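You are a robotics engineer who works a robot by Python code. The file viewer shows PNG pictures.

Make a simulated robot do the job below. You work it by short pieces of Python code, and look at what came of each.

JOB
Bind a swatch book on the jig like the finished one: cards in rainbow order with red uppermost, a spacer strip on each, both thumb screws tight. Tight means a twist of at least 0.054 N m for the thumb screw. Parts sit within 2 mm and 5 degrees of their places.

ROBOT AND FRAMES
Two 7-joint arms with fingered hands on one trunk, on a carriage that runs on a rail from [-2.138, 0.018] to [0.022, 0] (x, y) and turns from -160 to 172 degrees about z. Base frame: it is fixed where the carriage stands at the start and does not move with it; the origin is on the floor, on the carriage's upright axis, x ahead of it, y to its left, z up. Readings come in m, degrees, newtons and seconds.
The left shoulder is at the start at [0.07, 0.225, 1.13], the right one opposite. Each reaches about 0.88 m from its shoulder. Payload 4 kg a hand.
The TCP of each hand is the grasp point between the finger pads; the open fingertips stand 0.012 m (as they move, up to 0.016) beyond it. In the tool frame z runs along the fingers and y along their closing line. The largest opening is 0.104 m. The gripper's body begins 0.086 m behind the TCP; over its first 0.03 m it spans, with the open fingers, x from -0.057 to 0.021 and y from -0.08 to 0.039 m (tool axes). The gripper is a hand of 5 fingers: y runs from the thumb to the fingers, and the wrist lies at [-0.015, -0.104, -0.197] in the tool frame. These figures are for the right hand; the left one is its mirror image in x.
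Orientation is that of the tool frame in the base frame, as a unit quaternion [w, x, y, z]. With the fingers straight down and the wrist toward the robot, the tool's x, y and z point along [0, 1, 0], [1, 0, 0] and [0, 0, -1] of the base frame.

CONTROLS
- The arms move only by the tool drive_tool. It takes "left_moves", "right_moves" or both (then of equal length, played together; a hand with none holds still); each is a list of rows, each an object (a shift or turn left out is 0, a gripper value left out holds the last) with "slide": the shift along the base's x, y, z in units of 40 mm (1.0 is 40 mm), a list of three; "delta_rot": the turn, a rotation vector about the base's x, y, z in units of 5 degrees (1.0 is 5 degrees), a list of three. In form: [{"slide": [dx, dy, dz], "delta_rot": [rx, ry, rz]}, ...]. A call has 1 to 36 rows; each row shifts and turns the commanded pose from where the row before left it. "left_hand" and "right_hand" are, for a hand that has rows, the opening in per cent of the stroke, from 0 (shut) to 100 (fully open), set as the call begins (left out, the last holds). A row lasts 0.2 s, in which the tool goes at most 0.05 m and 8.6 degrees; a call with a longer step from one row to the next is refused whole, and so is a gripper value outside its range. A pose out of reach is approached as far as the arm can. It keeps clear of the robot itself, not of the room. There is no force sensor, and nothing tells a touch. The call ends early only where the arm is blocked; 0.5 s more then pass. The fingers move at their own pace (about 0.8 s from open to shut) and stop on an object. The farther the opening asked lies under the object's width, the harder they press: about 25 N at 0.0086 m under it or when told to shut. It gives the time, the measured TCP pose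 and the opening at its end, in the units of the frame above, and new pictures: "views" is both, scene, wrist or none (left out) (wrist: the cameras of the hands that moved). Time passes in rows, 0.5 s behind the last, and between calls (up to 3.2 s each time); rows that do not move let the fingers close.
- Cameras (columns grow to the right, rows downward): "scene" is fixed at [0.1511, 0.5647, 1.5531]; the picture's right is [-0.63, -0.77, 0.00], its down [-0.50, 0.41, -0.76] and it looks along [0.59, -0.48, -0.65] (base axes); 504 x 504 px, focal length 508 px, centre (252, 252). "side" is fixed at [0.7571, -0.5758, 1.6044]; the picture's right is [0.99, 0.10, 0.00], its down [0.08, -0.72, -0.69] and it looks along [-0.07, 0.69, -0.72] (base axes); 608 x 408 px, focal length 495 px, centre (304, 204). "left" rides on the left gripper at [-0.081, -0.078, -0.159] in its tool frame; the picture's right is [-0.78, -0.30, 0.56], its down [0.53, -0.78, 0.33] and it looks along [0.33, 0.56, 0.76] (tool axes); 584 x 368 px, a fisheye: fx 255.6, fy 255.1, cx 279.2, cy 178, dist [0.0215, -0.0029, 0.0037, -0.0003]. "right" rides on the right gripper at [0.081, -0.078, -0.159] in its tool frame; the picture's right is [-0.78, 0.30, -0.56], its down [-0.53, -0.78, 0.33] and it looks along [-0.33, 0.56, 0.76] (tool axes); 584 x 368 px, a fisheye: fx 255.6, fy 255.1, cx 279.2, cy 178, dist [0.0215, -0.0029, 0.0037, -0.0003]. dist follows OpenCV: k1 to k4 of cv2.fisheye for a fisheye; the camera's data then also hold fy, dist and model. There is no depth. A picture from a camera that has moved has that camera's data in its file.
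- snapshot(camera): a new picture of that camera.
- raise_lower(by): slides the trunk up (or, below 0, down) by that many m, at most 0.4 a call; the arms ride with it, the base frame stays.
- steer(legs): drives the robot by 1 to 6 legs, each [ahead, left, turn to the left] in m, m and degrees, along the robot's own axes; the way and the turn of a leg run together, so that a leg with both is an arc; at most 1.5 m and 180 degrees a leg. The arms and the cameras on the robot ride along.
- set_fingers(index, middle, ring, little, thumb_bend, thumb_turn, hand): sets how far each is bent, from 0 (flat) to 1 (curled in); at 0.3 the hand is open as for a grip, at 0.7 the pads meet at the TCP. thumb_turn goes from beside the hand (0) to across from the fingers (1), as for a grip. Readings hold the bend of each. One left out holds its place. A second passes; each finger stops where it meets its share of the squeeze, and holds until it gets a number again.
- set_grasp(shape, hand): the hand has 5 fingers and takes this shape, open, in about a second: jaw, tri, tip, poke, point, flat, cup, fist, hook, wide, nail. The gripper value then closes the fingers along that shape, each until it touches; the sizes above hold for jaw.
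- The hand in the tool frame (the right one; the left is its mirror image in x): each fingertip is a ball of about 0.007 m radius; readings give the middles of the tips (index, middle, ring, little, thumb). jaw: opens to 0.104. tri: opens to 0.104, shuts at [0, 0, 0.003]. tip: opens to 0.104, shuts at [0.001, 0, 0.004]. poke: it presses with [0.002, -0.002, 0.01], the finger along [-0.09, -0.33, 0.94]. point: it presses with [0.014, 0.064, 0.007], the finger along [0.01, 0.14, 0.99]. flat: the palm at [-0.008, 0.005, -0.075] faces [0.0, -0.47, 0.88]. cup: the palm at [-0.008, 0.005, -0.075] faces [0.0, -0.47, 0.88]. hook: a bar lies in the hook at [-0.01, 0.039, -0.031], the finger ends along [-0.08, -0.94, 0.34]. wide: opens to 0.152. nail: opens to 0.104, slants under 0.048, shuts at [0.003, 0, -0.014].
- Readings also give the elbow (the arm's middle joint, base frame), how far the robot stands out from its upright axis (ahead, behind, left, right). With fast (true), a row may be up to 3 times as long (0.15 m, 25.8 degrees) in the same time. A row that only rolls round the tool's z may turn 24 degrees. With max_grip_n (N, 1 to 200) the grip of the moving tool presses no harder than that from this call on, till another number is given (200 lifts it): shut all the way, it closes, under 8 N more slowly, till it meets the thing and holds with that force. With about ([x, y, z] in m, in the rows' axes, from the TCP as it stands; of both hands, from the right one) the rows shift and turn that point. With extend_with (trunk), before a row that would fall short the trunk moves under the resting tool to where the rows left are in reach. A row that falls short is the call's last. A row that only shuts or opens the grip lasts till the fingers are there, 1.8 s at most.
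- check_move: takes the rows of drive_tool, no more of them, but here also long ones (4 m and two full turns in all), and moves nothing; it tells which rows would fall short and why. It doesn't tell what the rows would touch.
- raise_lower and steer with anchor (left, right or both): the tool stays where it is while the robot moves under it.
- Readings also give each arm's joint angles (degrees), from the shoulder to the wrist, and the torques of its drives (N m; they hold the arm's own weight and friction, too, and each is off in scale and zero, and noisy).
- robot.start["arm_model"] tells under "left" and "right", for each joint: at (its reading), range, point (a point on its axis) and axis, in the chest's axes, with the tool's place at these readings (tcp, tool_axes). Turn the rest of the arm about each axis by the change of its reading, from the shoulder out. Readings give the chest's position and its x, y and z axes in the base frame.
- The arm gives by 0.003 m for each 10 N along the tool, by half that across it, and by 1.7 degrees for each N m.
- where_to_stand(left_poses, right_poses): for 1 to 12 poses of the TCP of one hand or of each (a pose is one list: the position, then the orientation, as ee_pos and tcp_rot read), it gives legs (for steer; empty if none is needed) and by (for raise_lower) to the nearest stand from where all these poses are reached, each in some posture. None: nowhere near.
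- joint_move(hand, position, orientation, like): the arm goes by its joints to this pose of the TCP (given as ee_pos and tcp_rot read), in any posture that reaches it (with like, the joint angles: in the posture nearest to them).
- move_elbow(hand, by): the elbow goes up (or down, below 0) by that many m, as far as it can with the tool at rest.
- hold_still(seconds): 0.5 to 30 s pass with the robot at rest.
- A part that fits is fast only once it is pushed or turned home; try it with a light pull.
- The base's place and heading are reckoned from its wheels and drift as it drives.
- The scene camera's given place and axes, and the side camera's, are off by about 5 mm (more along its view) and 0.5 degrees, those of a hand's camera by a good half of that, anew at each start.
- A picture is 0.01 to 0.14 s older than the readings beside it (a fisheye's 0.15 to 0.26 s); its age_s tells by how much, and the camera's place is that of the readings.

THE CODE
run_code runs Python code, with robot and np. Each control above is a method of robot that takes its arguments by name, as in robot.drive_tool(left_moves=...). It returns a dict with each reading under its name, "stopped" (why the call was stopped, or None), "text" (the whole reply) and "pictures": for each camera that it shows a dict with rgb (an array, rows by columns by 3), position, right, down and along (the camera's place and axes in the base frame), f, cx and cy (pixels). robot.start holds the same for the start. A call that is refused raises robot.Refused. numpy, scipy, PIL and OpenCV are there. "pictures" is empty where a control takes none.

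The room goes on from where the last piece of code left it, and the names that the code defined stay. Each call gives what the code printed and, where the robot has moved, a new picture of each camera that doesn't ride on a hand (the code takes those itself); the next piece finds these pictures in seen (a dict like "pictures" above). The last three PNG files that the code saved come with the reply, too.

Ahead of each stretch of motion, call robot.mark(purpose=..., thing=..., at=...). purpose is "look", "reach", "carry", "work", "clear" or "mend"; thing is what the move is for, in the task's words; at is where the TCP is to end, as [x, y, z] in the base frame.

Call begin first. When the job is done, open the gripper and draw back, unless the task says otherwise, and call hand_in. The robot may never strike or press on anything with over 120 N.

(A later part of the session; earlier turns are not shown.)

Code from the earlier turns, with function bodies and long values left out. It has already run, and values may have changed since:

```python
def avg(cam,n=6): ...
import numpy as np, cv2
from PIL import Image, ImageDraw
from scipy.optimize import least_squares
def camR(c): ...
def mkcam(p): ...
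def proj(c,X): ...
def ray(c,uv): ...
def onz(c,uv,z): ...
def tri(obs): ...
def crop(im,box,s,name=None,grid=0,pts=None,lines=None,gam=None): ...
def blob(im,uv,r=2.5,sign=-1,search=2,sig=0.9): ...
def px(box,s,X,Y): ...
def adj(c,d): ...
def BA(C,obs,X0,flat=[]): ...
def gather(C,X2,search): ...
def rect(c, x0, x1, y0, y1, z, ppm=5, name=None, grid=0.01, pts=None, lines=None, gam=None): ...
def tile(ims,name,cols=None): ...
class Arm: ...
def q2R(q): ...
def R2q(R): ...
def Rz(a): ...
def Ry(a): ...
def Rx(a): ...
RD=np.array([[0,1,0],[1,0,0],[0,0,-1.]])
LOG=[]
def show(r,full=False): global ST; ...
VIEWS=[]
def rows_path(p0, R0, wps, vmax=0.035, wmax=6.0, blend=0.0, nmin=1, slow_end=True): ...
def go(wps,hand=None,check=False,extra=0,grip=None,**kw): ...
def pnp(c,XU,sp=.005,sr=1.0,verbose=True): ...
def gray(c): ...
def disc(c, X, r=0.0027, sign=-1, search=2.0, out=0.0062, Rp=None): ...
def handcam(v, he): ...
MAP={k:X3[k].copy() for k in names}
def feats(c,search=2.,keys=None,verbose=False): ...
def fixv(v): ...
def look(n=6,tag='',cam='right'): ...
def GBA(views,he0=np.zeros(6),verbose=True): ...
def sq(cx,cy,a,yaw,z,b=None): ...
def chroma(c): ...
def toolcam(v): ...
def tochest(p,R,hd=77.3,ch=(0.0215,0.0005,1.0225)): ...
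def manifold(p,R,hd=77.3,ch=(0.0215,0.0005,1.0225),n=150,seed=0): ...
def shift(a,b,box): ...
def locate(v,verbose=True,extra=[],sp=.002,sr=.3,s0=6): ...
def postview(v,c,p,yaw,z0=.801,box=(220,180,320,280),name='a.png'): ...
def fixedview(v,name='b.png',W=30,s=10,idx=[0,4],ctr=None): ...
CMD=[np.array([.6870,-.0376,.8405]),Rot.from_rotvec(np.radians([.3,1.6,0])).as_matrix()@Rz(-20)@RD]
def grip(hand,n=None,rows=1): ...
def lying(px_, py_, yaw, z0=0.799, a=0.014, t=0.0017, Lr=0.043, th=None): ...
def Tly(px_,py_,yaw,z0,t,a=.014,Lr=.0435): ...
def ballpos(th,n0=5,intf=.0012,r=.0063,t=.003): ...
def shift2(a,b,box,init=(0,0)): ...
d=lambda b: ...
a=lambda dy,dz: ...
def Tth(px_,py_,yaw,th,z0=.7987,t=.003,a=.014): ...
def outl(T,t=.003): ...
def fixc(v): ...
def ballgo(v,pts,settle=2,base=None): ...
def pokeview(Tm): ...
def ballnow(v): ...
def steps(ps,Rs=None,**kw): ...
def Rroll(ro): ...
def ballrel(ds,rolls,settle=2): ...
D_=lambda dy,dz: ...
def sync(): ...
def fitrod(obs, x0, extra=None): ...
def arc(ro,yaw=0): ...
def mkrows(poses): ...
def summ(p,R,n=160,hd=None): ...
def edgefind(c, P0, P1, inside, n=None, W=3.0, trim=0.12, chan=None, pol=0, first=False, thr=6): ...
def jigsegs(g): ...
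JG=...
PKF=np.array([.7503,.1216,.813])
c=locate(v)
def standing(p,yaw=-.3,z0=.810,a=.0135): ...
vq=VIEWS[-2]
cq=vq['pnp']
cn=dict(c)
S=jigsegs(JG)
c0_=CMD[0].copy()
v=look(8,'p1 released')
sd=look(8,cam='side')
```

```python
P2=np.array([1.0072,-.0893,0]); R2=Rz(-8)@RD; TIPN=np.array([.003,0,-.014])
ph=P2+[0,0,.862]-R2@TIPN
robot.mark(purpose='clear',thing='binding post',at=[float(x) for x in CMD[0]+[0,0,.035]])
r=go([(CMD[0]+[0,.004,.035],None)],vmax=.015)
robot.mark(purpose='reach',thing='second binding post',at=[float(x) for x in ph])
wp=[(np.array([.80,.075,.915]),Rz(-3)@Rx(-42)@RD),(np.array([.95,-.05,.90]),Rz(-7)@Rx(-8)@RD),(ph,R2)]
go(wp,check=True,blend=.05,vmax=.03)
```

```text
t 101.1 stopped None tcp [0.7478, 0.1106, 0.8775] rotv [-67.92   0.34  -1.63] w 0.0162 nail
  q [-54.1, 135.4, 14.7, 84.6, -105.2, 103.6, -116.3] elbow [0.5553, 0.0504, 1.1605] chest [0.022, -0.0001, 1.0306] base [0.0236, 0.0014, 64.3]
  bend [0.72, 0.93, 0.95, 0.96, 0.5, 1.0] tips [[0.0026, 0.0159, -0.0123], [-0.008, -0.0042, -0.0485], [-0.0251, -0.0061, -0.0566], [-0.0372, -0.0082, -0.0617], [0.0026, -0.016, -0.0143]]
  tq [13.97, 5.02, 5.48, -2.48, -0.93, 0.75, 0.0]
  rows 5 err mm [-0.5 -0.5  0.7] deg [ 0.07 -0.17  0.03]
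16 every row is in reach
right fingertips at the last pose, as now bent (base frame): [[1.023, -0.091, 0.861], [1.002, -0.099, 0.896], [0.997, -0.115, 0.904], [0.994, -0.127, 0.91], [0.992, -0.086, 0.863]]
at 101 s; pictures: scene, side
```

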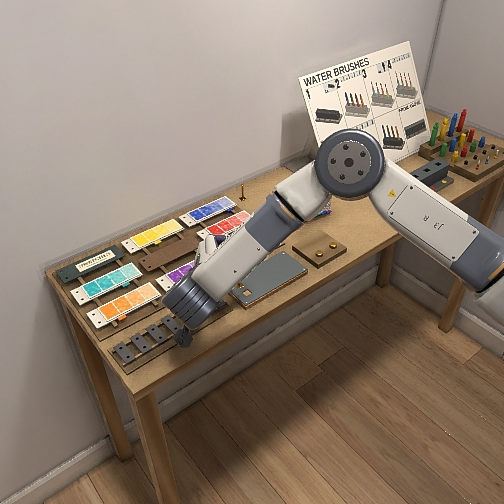

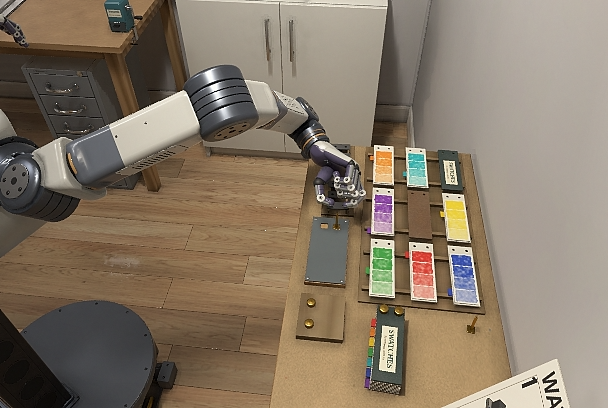

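```python
r=go(wp,hand=23,blend=.05,vmax=.03,extra=2)
v=look(8,'hover p2'); c=locate(v); sd=look(6,cam='side'); sc=look(4,cam='scene')
L2=standing(P2,-8,.799)
crop(v['rgb'],(0,0,584,368),2,'a.png',pts=proj(c,np.array(list(MAP.values()))))
tile([crop(v['rgb'],(215,190,305,260),9,grid=5,gam=.7,lines=[proj(c,l) for l in L2],pts=proj(toolcam(v),v['tips'][[0,4]])),rect(c,.993,1.021,-.103,-.075,.802,22,grid=.005,gam=.7,lines=[L2[0]])],'b.png')
```

```text
t 104.9 stopped None tcp [1.0072, -0.0921, 0.8482] rotv [-0.08 -0.41 -8.11] w 0.023 nail
  q [-45.3, 101.6, 19.8, 28.7, -76.2, 49.7, -158.4] elbow [0.5808, -0.1194, 1.0651] chest [0.0209, 0.0013, 1.0253] base [0.0236, 0.0014, 64.3]
  bend [0.71, 0.93, 0.95, 0.96, 0.5, 1.0] tips [[0.0033, 0.0187, -0.0125], [-0.008, -0.0042, -0.0485], [-0.0251, -0.0061, -0.0566], [-0.0372, -0.0082, -0.0617], [0.0029, -0.0209, -0.0151]]
  tq [5.74, 10.44, 4.83, -1.55, -0.42, -0.37, 0.02]
  rows 18 err mm [0.4 0.2 0.2] deg [-0.11 -0.4  -0.11]
pnp n 3 d mm [ 0.77  2.3  -2.6 ] deg [0.08 0.02 0.06] rms 0.12
true tcp [ 1.0084 -0.0904  0.8473] true-cmd [ 1.61  1.91 -0.65] [ 0.05 -0.19 -0.11] read-cmd [ 0.8  -0.68  2.1 ]
at 105 s; pictures: scene, side, a.png, b.png
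```

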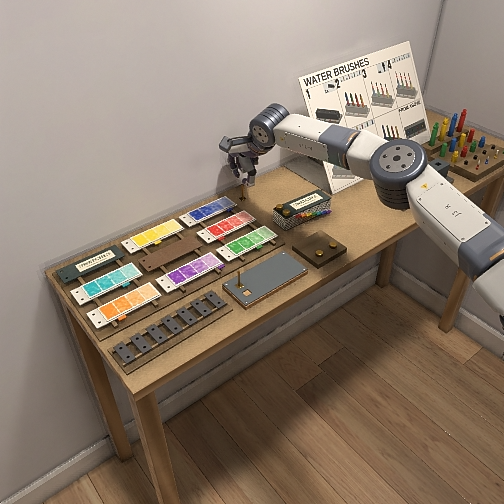

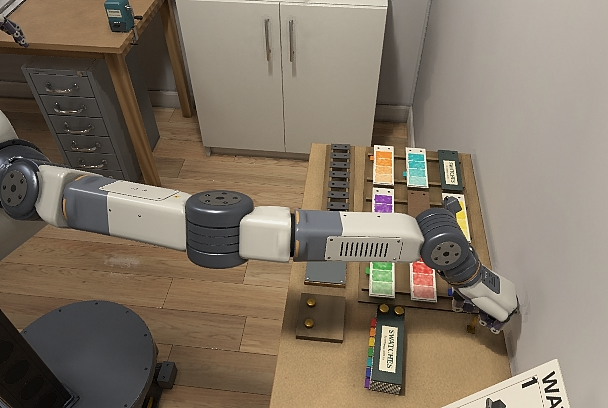

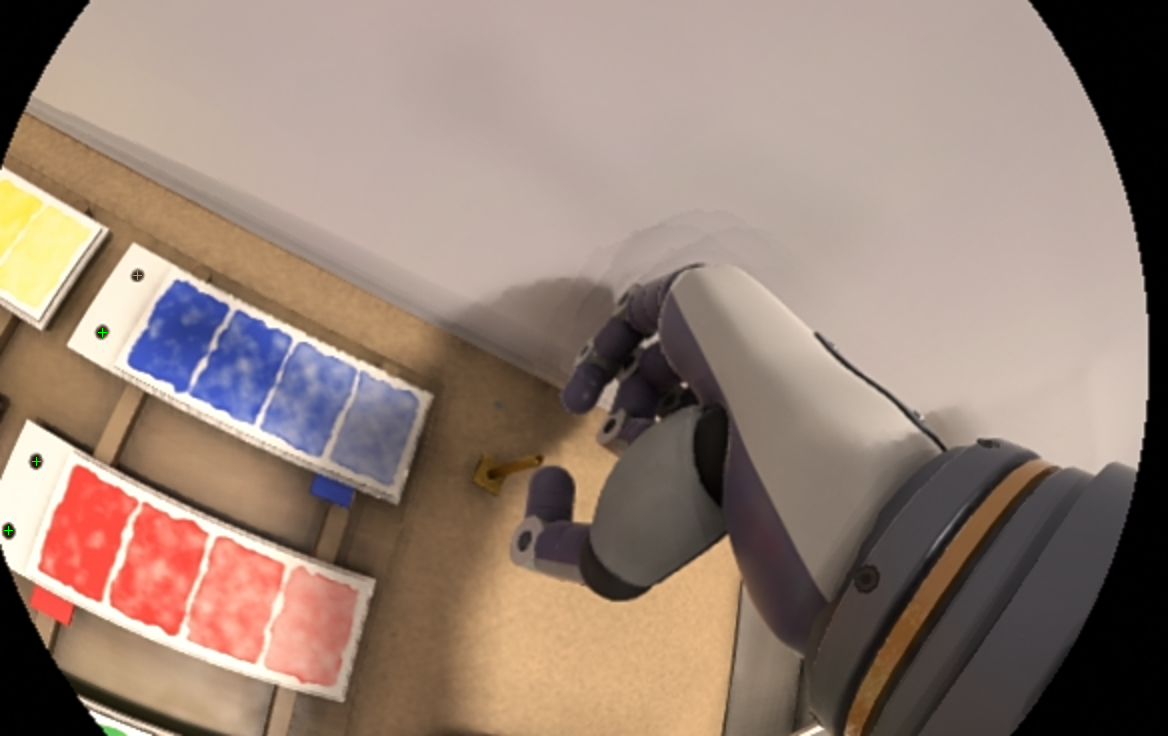

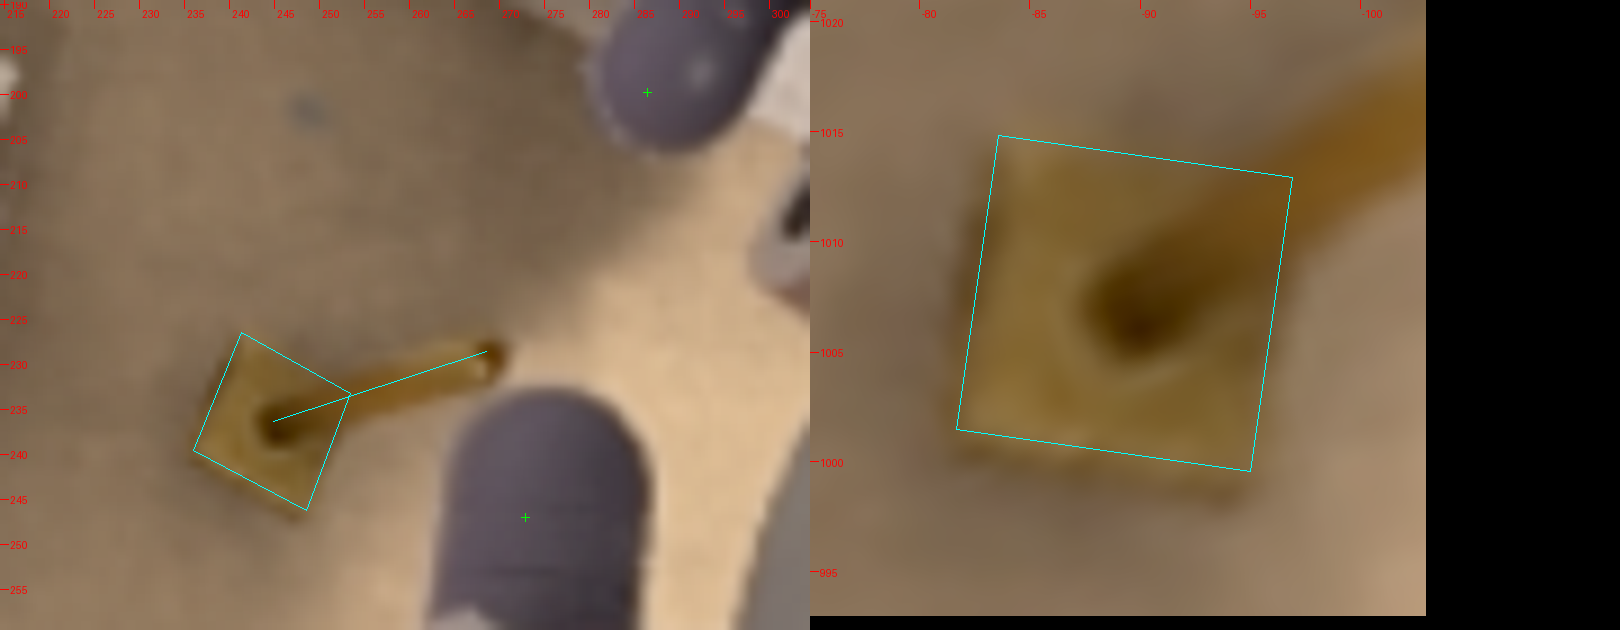

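```python
import inspect, os
print(ST['text'])
v=look(8,'p2hover'); c=locate(v)
Image.fromarray(v['rgb']).resize((1168,736),Image.BICUBIC).save('a.png')
print(P2,TIPN)
```

```text
clock: 104.9
left_ee_pos: [-0.1299, 0.4912, 0.966]
left_tcp_rot: [-0.001, 0.224, 0.975, -0.001]
left_width: 0.1036
left_shape: jaw
left_bend: [0.3, 0.3, 0.3, 0.3, 0.3, 0.97]
left_fingertips: [[-0.006, 0.0585, 0.0027], [0.0104, 0.0587, 0.004], [0.0284, 0.0596, 0.0004], [0.042, 0.057, -0.0185], [-0.0007, -0.0588, 0.0016]]
left_joint angles: [22.2, 74.8, 19.8, 136.3, 82.9, -103.6, 40.9]
left_joint torques: [6.91, 8.6, 5.1, -1.69, -0.66, 0.55, -0.07]
left_elbow: [-0.4276, 0.3516, 0.9554]
right_ee_pos: [1.0072, -0.0921, 0.8482]
right_tcp_rot: [0.003, 0.755, 0.655, 0.002]
right_width: 0.023
right_shape: nail
right_bend: [0.71, 0.93, 0.95, 0.96, 0.5, 1.0]
right_fingertips: [[0.0033, 0.0187, -0.0125], [-0.008, -0.0042, -0.0485], [-0.0251, -0.0061, -0.0566], [-0.0372, -0.0082, -0.0617], [0.0029, -0.0209, -0.0151]]
right_joint angles: [-45.3, 101.6, 19.8, 28.7, -76.2, 49.7, -158.4]
right_joint torques: [5.74, 10.44, 4.83, -1.55, -0.42, -0.37, 0.02]
right_elbow: [0.5808, -0.1194, 1.0651]
right joints allow a turn about the tool's z of: [20.0, 0.0]
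trunk travel left (down, up): [-0.518, 0.422]
robot x, y, heading: [0.0236, 0.0014, 64.3]
stands out: [0.453, 1.131, 2.205, 0.986]
chest position: [0.0209, 0.0013, 1.0253]
chest axes: [[0.4349, 0.9005, 0.0001], [-0.9005, 0.4349, 0.0], [-0.0001, -0.0001, 1.0]]
pnp n 3 d mm [ 0.77  2.3  -2.59] deg [0.08 0.02 0.06] rms 0.12
true tcp [ 1.0084 -0.0904  0.8474] true-cmd [ 1.61  1.91 -0.65] [ 0.05 -0.19 -0.11] read-cmd [ 0.8  -0.68  2.1 ]
[ 1.0072 -0.0893  0.    ] [ 0.003  0.    -0.014]
at 105 s; pictures: a.png
```

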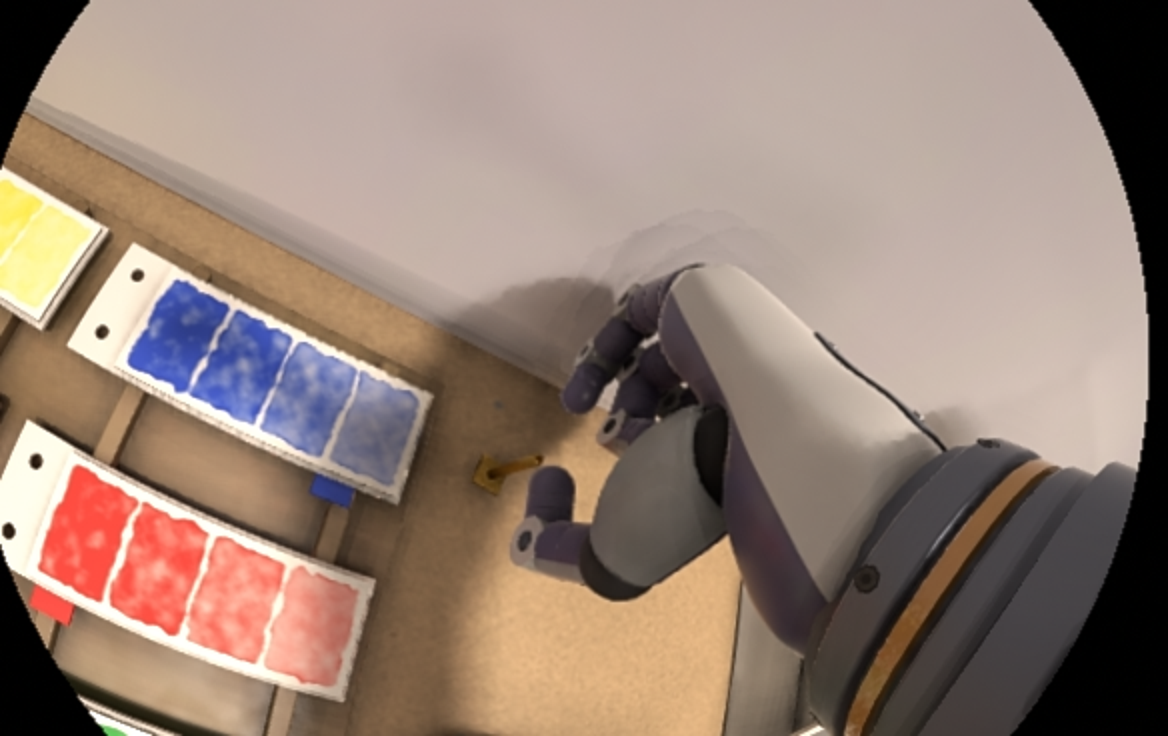

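```python
L=standing([1.0068,-0.0893],-8,z0=.799)
u=proj(c,[1.0068,-0.0893,.82])
box=(u[0]-35,u[1]-45,u[0]+65,u[1]+35)
tw=v['ptrue']+v['tips'][[0,1,4]]@v['Rtrue'].T
i1=crop(v['rgb'],box,10,grid=10,gam=.7)
i2=crop(v['rgb'],box,10,grid=10,gam=.7,lines=[proj(c,l) for l in L],pts=proj(c,tw))
tile([i1,i2],'a.png')
print(v['Rtrue'].T@(np.array([1.0068,-0.0893,.799])-v['ptrue']))
```

```text
[ 0.00076408 -0.00187745  0.04834779]
at 105 s; pictures: a.png
```

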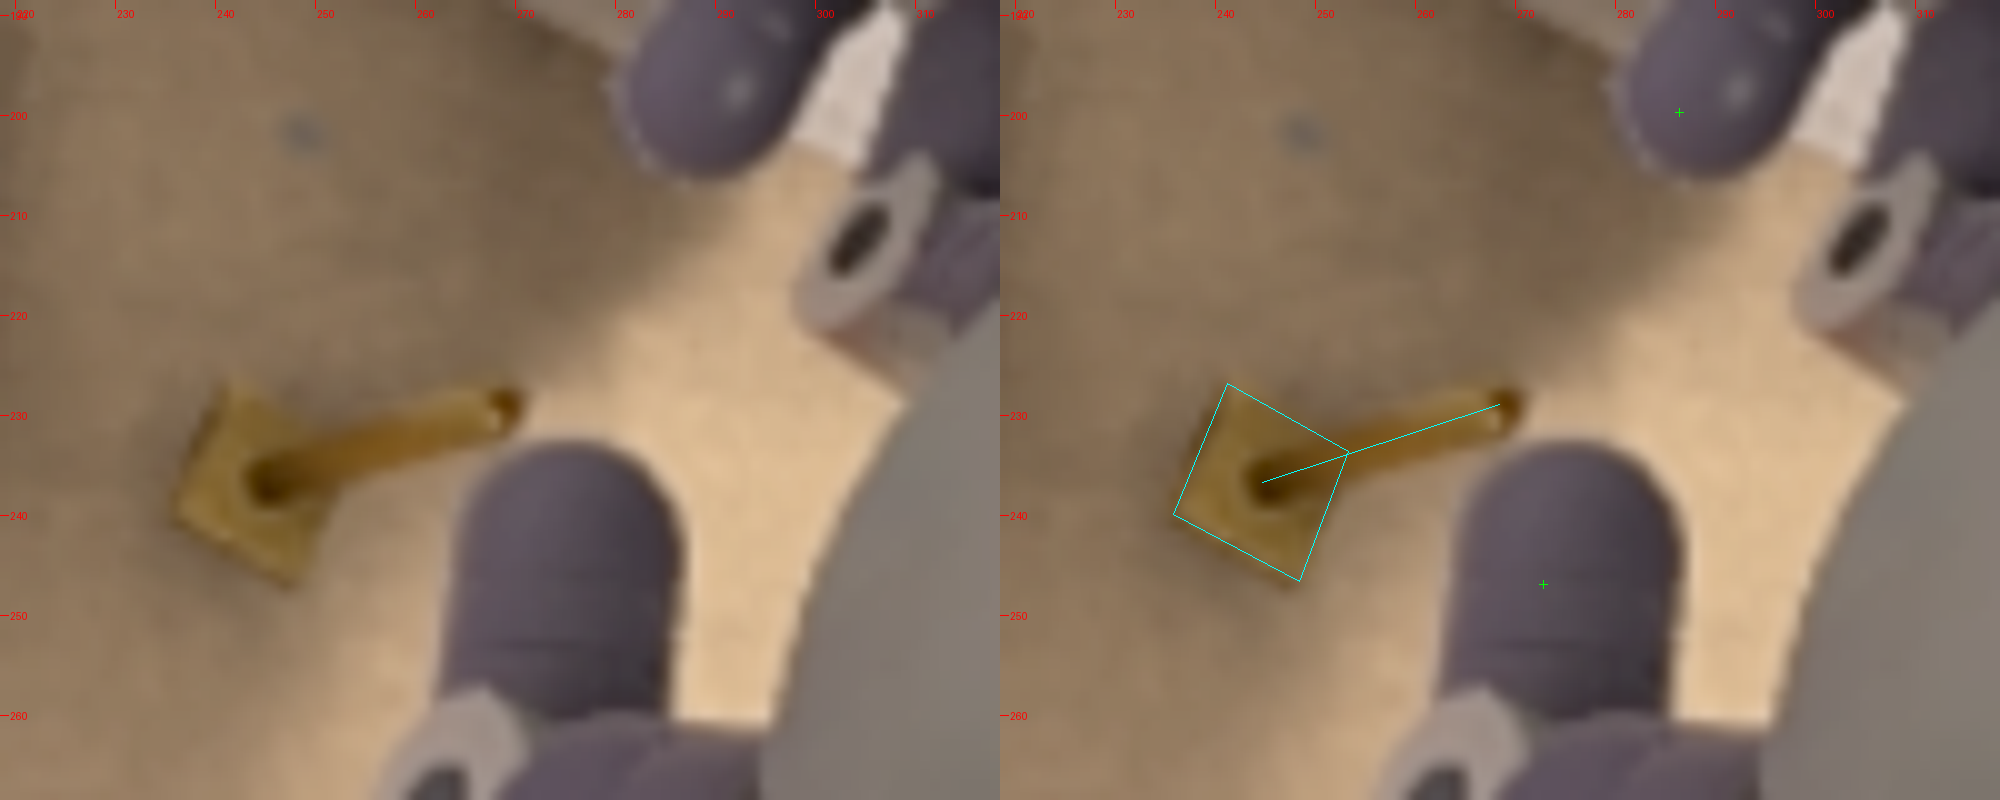

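```python
robot.mark(purpose='reach',thing='second binding post',at=[1.004,-0.094,0.793])
p=CMD[0]+np.array([-.003,-.0017,0])
r=go([(p+[0,0,-.012],None),(np.r_[p[:2],.803],None)],vmax=.012,blend=.005,extra=2)
v=look(8,'p2low'); c=locate(v)
u=proj(c,[1.0068,-0.0893,.82])
box=(u[0]-45,u[1]-40,u[0]+55,u[1]+40)
tw=v['ptrue']+v['tips'][[0,1,4]]@v['Rtrue'].T
i1=crop(v['rgb'],box,10,grid=10,gam=.7)
i2=crop(v['rgb'],box,10,grid=10,gam=.7,lines=[proj(c,l) for l in L],pts=proj(c,tw))
tile([i1,i2],'a.png')
print(v['Rtrue'].T@(np.array([1.0068,-0.0893,.799])-v['ptrue']))
_=fixedview(v,ctr=[1.0068,-0.0893,.82])
```

```text
t 106.6 stopped None tcp [1.0042, -0.0931, 0.803] rotv [-0.08 -0.41 -8.11] w 0.023 nail
  q [-52.1, 100.0, 19.5, 31.2, -72.7, 43.9, -156.1] elbow [0.5821, -0.1246, 1.0516] chest [0.021, 0.0014, 1.0253] base [0.0236, 0.0014, 64.3]
  bend [0.71, 0.93, 0.95, 0.96, 0.5, 1.0] tips [[0.0033, 0.0187, -0.0125], [-0.008, -0.0042, -0.0485], [-0.0251, -0.0061, -0.0566], [-0.0372, -0.0082, -0.0617], [0.0029, -0.0209, -0.0151]]
  tq [5.81, 8.98, 4.9, -2.57, -0.35, -0.28, -0.1]
  rows 8 err mm [0.4 0.9 0. ] deg [-0.11 -0.4  -0.11]
pnp n 2 d mm [ 1.94  2.19 -1.18] deg [ 0.07 -0.19  0.4 ] rms 0.07
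true tcp [ 1.007  -0.0919  0.802 ] true-cmd [ 3.21  2.08 -1.  ] [-0.03 -0.28  0.25] read-cmd [ 0.09 -0.76  0.07]
[ 0.00254311 -0.00055424  0.00299266]
at 107 s; pictures: scene, side, a.png, b.png
```

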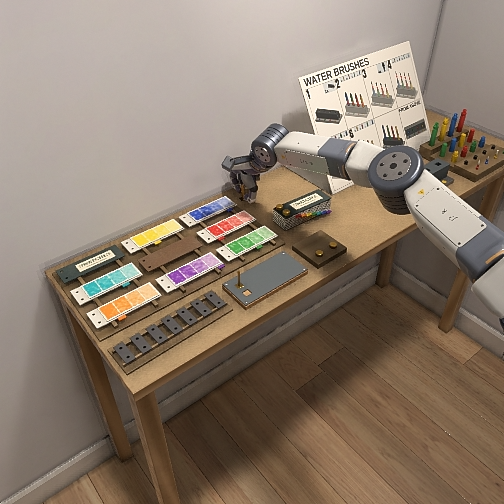

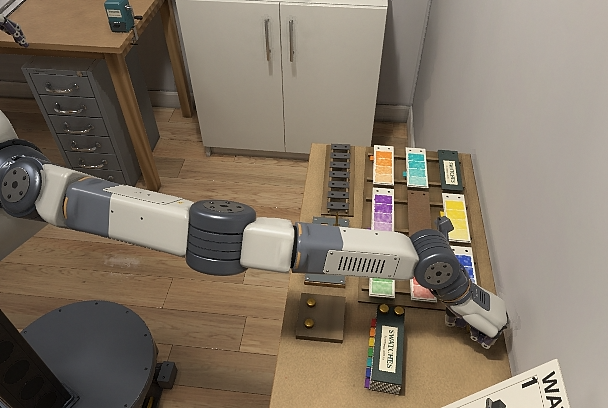

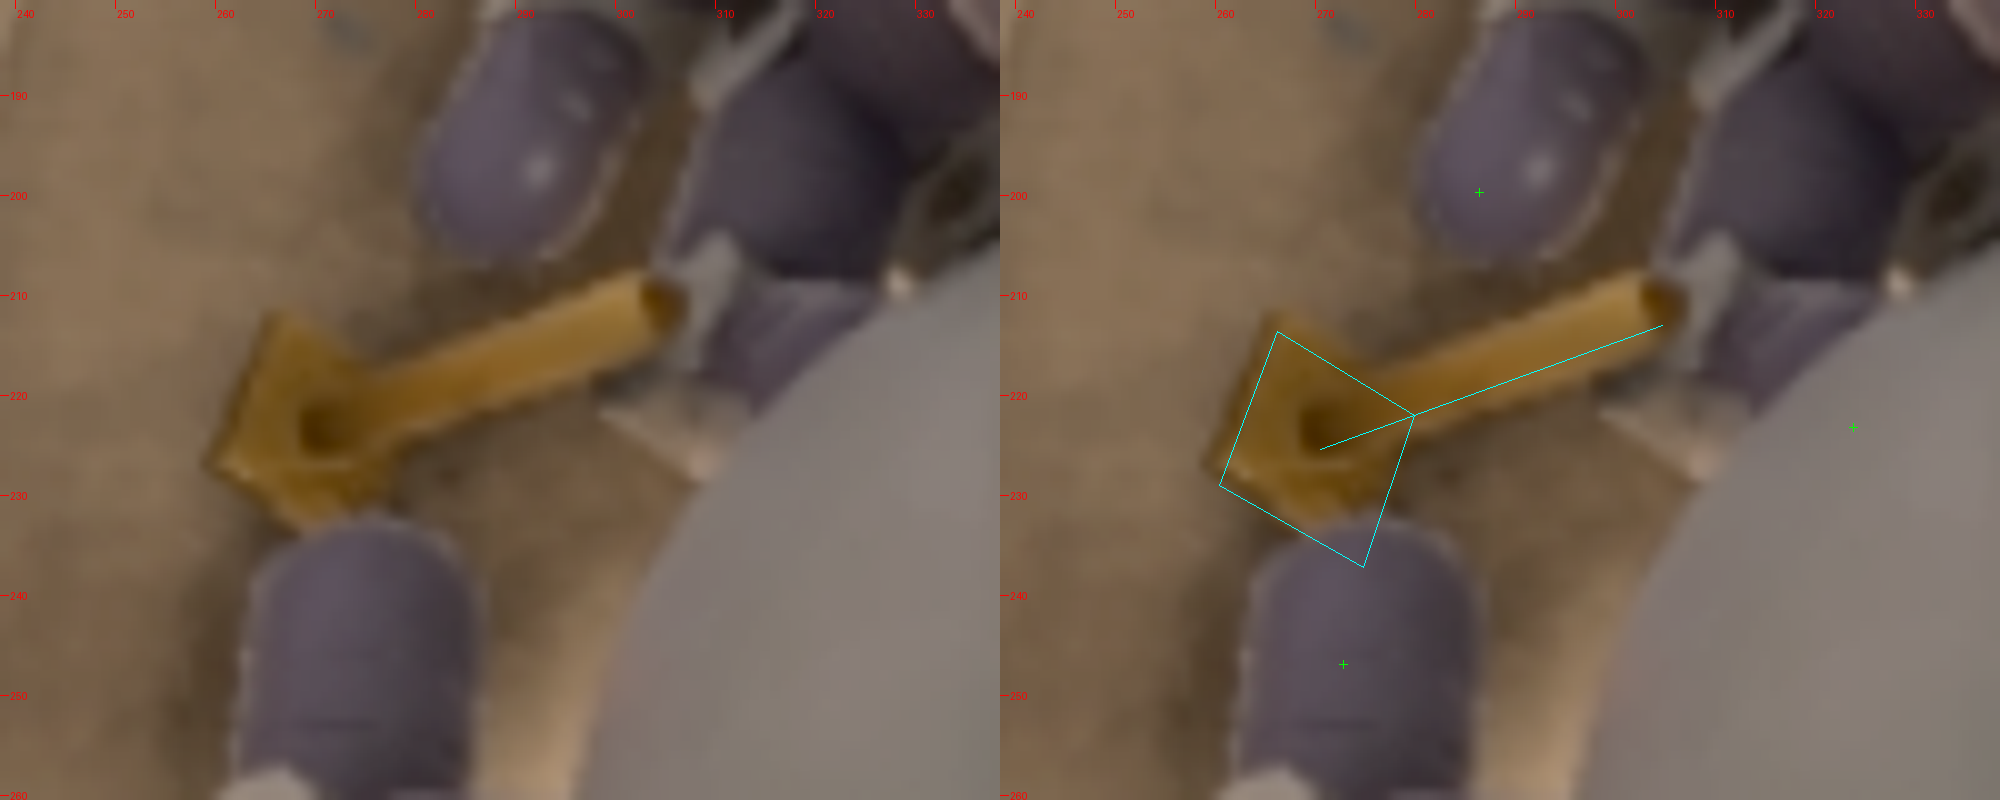

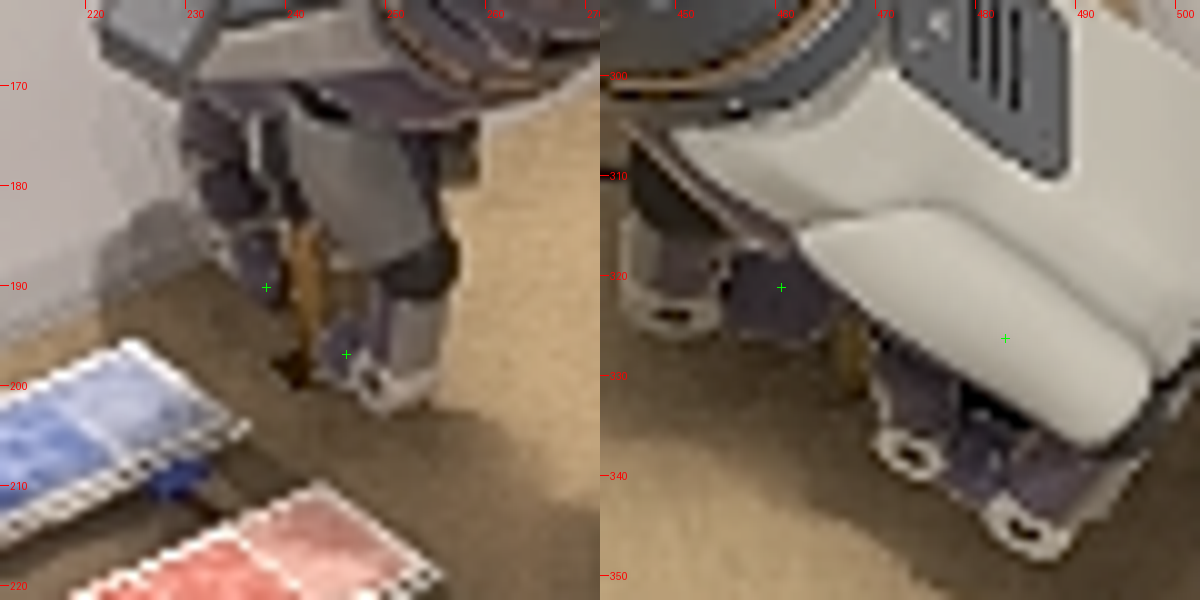

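```python
ct=toolcam(v)
up=v['Rt'].T@np.array([0,0,1.])
def f(x): return np.r_[proj(ct,x+up*.003)-[270.5,223.2],proj(ct,x+up*.0435)-[304.8,210.7],(x[2]-.003)/.001*.5]
o=least_squares(f,[0,0,.003]); print(o.x*1000,o.fun)
print(proj(ct,v['tips'][[0,4]]),proj(ct,v['tips'][[0,4]]+[-.0013,.002,0]))
```

```text
[3.1569246  1.06997371 2.96326146] [ 0.05490371  0.04567509 -0.05003715 -0.03655027 -0.01836927]
[[286.40262552 199.73581477]
 [272.86991601 246.98947248]] [[288.43475895 198.42768913]
 [275.25690534 245.17784902]]
at 107 s; pictures: none, as the robot has not moved
```

```python
p=CMD[0].copy()
r=steps([p+[0,0,-.004],p+[0,0,-.0075],p+[0,0,-.0092],p+[0,0,-.0092],p+[0,0,-.0092]])
v=look(8,'p2down'); c=locate(v)
box=(245,175,345,255)
tw=v['ptrue']+v['tips'][[0,1,4]]@v['Rtrue'].T
i1=crop(v['rgb'],box,10,grid=10,gam=.7)
i1.save('a.png')
_=fixedview(v,ctr=[1.0068,-0.0893,.82])
print([ (l['right_joint torques']) for l in LOG[-4:]])
```

```text
t 107.7 stopped None tcp [1.0045, -0.0929, 0.7935] rotv [-0.08 -0.41 -8.11] w 0.0233 nail
  q [-56.3, 100.5, 20.4, 30.6, -69.6, 42.4, -156.4] elbow [0.5827, -0.1189, 1.0471] chest [0.0209, 0.0014, 1.0253] base [0.0236, 0.0014, 64.3]
  bend [0.72, 0.93, 0.95, 0.96, 0.5, 1.0] tips [[0.0033, 0.0187, -0.0125], [-0.008, -0.0042, -0.0485], [-0.0251, -0.0061, -0.0566], [-0.0372, -0.0082, -0.0617], [0.0029, -0.0209, -0.0151]]
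  tq [6.01, 8.41, 4.26, -2.3, -0.46, -0.32, 0.0]
err [ 0.7  1.1 -0.3]
pnp n 2 d mm [ 1.2   1.92 -2.09] deg [ 0.03 -0.14  0.47] rms 0.07
true tcp [ 1.0075 -0.0913  0.7917] true-cmd [ 3.69  2.64 -2.06] [-0.04 -0.23  0.29] read-cmd [ 1.35  0.1  -0.08]
[[13.97, 5.02, 5.48, -2.48, -0.93, 0.75, 0.0], [5.74, 10.44, 4.83, -1.55, -0.42, -0.37, 0.02], [5.81, 8.98, 4.9, -2.57, -0.35, -0.28, -0.1], [6.01, 8.41, 4.26, -2.3, -0.46, -0.32, 0.0]]
at 108 s; pictures: scene, side, a.png, b.png
```

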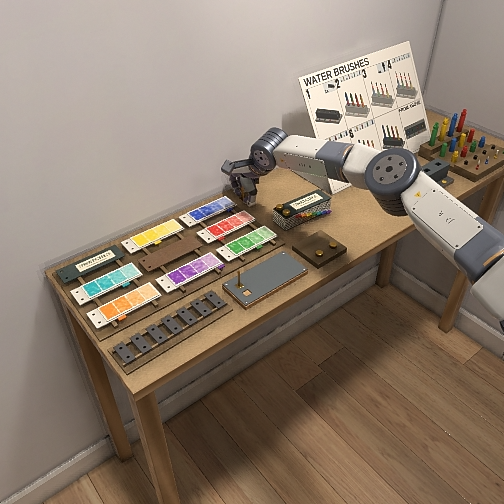

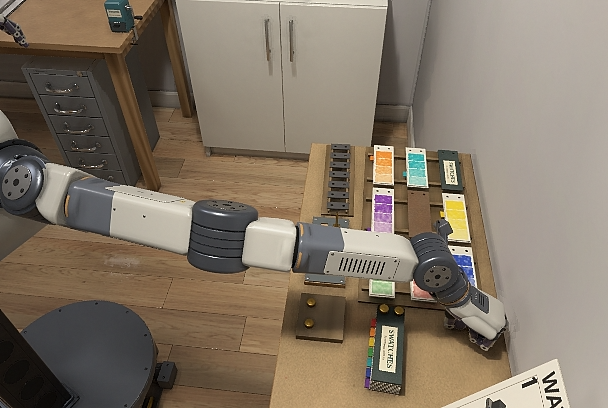

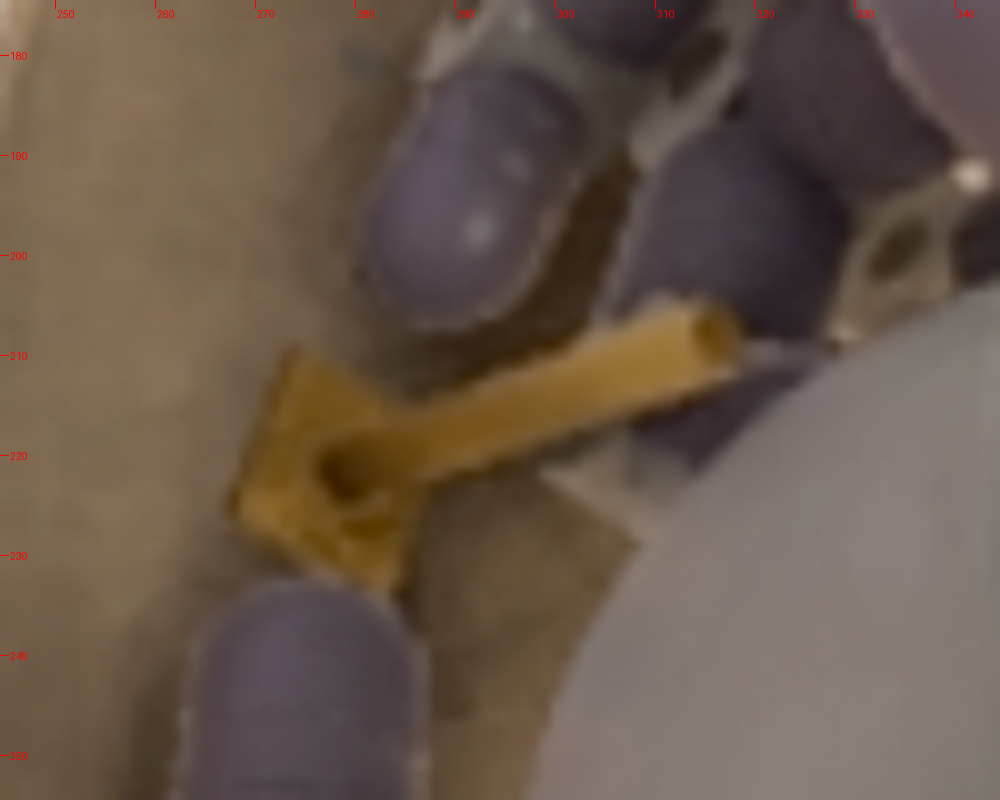

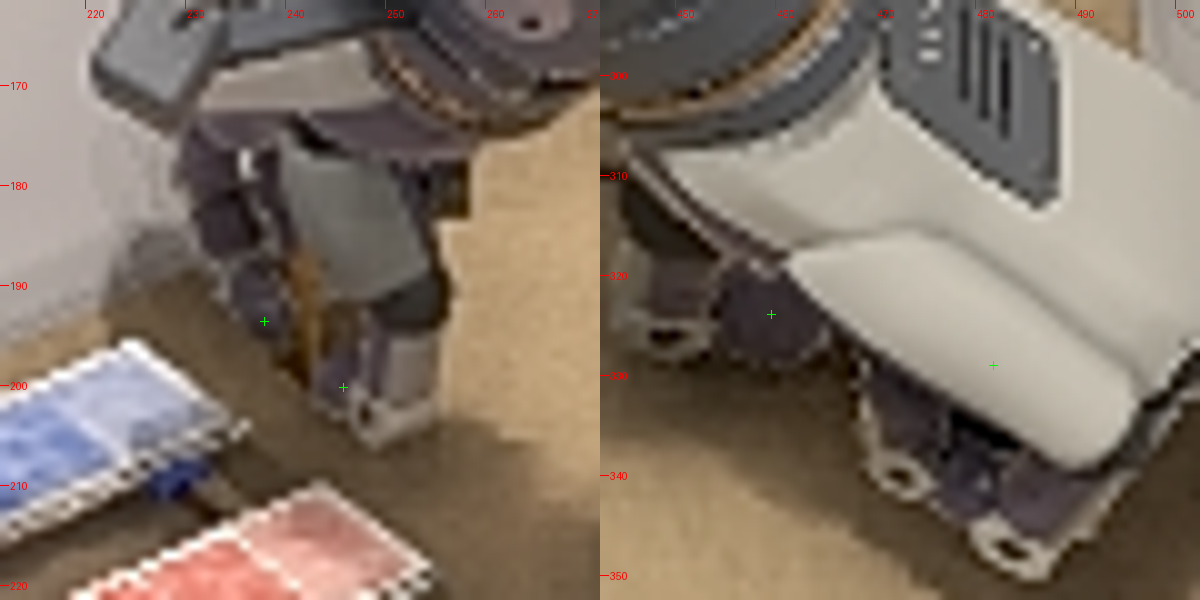

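```python
ct=toolcam(v)
def f(x): return np.r_[proj(ct,x+up*.003)-[279,221.3],proj(ct,x+up*.0435)-[315.5,208],(x[2]+.006)/.001*.3]
o=least_squares(f,[0,0,.003]); print(o.x*1000,o.fun)
p=CMD[0].copy()
r=steps([p+[0,0,-.0006]]*6,right_hand=6.,max_grip_n=5)
v=look(8,'p2grip'); c=locate(v)
i1=crop(v['rgb'],box,10,grid=10,gam=.7)
i1.save('a.png')
_=fixedview(v,ctr=[1.0068,-0.0893,.82])
```

```text
[ 1.31468146  1.78812708 -5.27559493] [-0.19801321  0.10537535  0.18971952 -0.09894977  0.21732152]
t 109.9 stopped None tcp [1.0043, -0.093, 0.7935] rotv [-0.08 -0.41 -8.11] w 0.0089 nail
  q [-56.3, 100.5, 20.4, 30.6, -69.6, 42.5, -156.4] elbow [0.5827, -0.1189, 1.0471] chest [0.0208, 0.0014, 1.0253] base [0.0236, 0.0014, 64.3]
  bend [0.74, 1.0, 1.0, 1.0, 0.5, 1.0] tips [[0.0047, 0.0112, -0.0133], [-0.0088, -0.0038, -0.0573], [-0.0255, -0.0061, -0.0639], [-0.0362, -0.0068, -0.0688], [0.0037, -0.0148, -0.0147]]
  tq [5.0, 7.84, 4.51, -2.95, -0.37, -0.34, -0.02]
err [0.5 1.  0.3]
pnp n 2 d mm [ 1.    2.09 -1.8 ] deg [ 0.04 -0.13  0.44] rms 0.06
true tcp [ 1.0069 -0.0913  0.792 ] true-cmd [ 3.15  2.7  -1.21] [-0.04 -0.2   0.26] read-cmd [ 1.1  -0.02  0.51]
at 110 s; pictures: scene, side, a.png, b.png
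```

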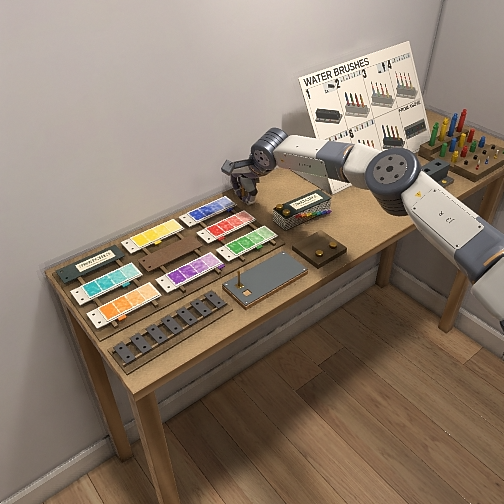

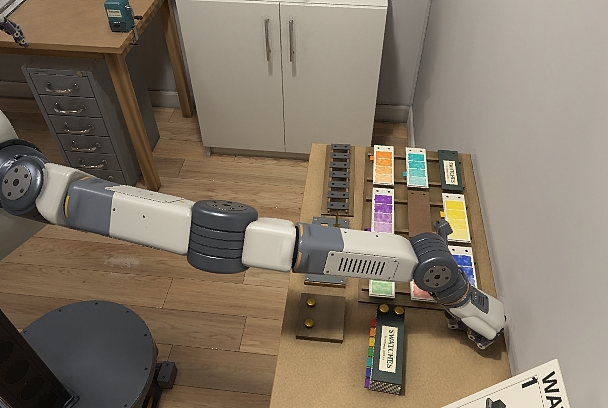

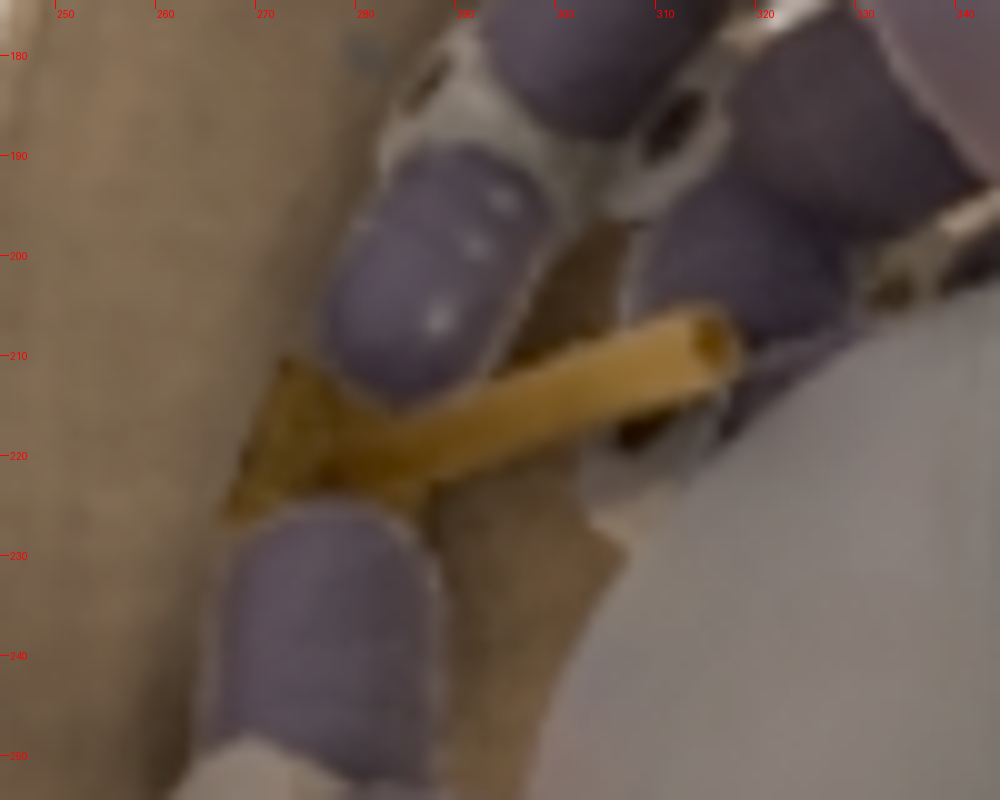

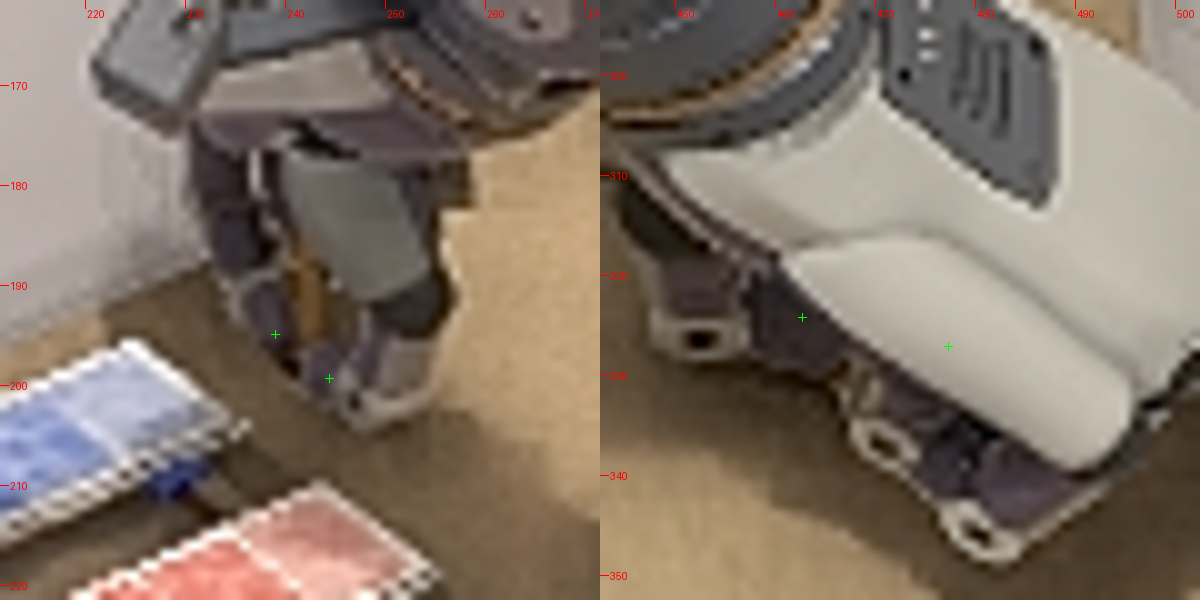

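```python
robot.mark(purpose='carry',thing='second binding post',at=[0.7243,0.1218,0.807])
p=CMD[0].copy()
r=steps([p+[0,0,z] for z in (.0015,.003,.005,.008,.008,.008)])
v=look(8,'p2lift'); c=locate(v)
i1=crop(v['rgb'],box,10,grid=10,gam=.7)
i1.save('a.png')
_=fixedview(v,ctr=[1.0068,-0.0893,.82])
```

```text
t 111.2 stopped None tcp [1.003, -0.094, 0.8] rotv [-0.24 -0.24 -8.11] w 0.0088 nail
  q [-52.6, 100.1, 19.2, 31.3, -72.2, 43.6, -156.0] elbow [0.5813, -0.1203, 1.0488] chest [0.021, 0.0013, 1.0253] base [0.0236, 0.0014, 64.3]
  bend [0.74, 1.0, 1.0, 1.0, 0.5, 1.0] tips [[0.0047, 0.0112, -0.0133], [-0.0088, -0.0038, -0.0573], [-0.0255, -0.0061, -0.0639], [-0.0376, -0.007, -0.0691], [0.0037, -0.0148, -0.0147]]
  tq [5.39, 9.37, 4.44, -2.42, -0.31, -0.35, -0.05]
err [-0.8 -0.  -1.2]
pnp n 2 d mm [ 1.91  1.73 -2.32] deg [ 0.03 -0.16  0.43] rms 0.07
true tcp [ 1.0069 -0.0914  0.7987] true-cmd [ 3.12  2.61 -2.5 ] [-0.04 -0.23  0.24] read-cmd [ 0.08  0.31 -0.32]
at 111 s; pictures: scene, side, a.png, b.png
```

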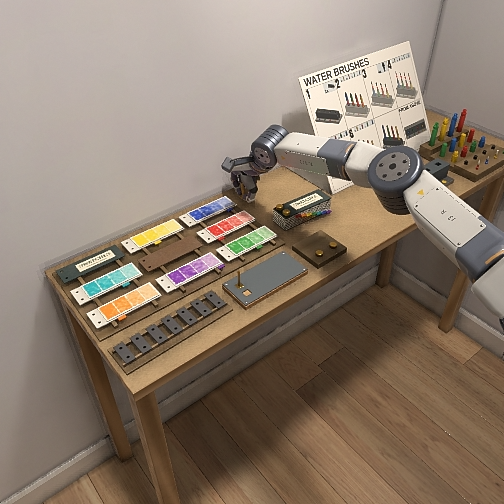

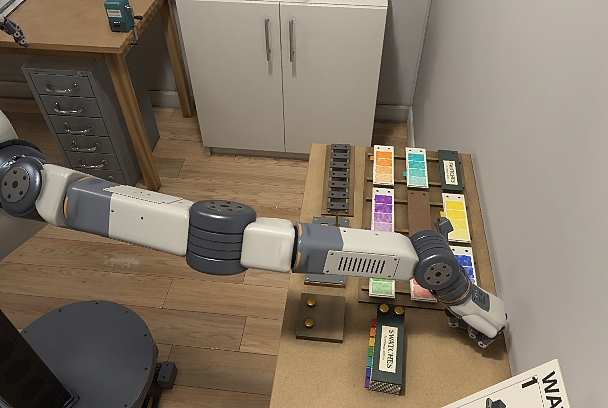

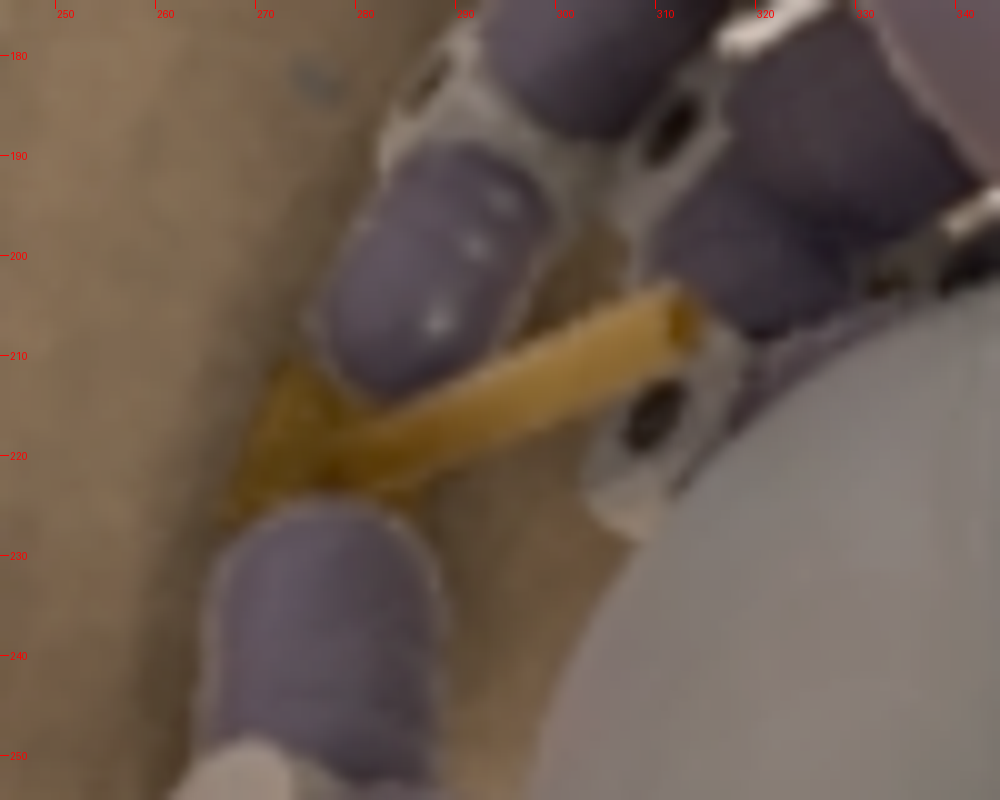

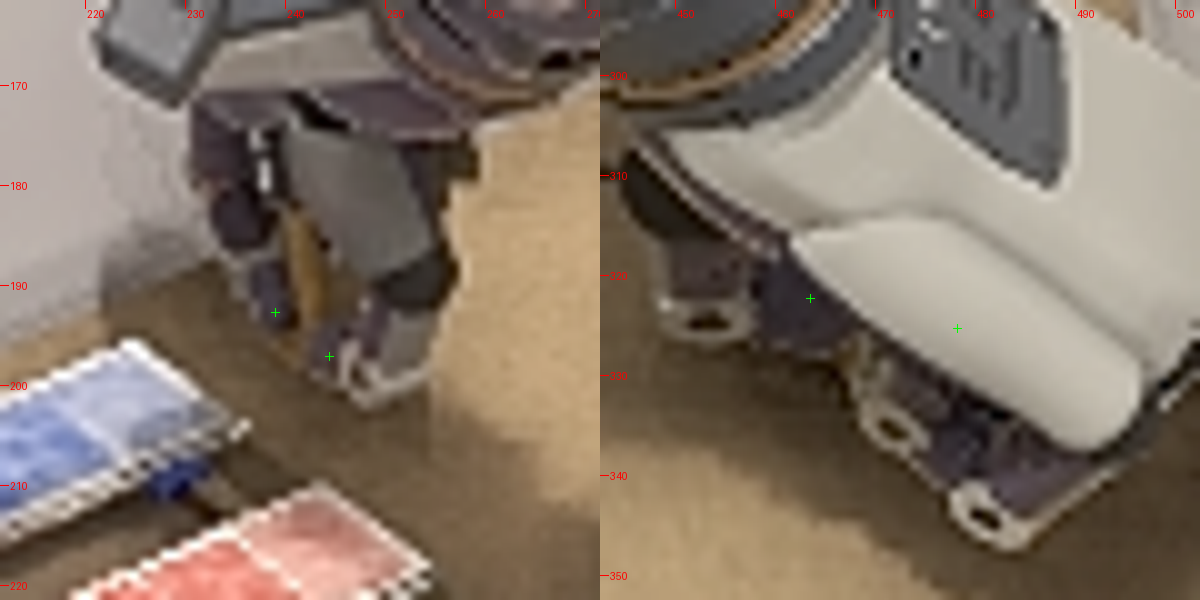

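```python
v1=look(8,'p2lift2')
i2=crop(v1['rgb'],box,10,grid=10,gam=.7)
tile([i1,i2],'a.png')
ct=toolcam(v)
b0=np.array([1.3,1.3,-5.3-3])/1000
for top in ([315.5,208.7],[312.8,206.5]):
    def f(x): 
        d=np.array([np.sin(x[0]),np.sin(x[1]),-1]); d/=np.linalg.norm(d); return proj(ct,b0+d*.0405)-top
    print(np.degrees(least_squares(f,[0,0]).x))
```

```text
[-0.06336198 -0.03921833]
[3.25999296 0.36974582]
at 111 s; pictures: a.png
```

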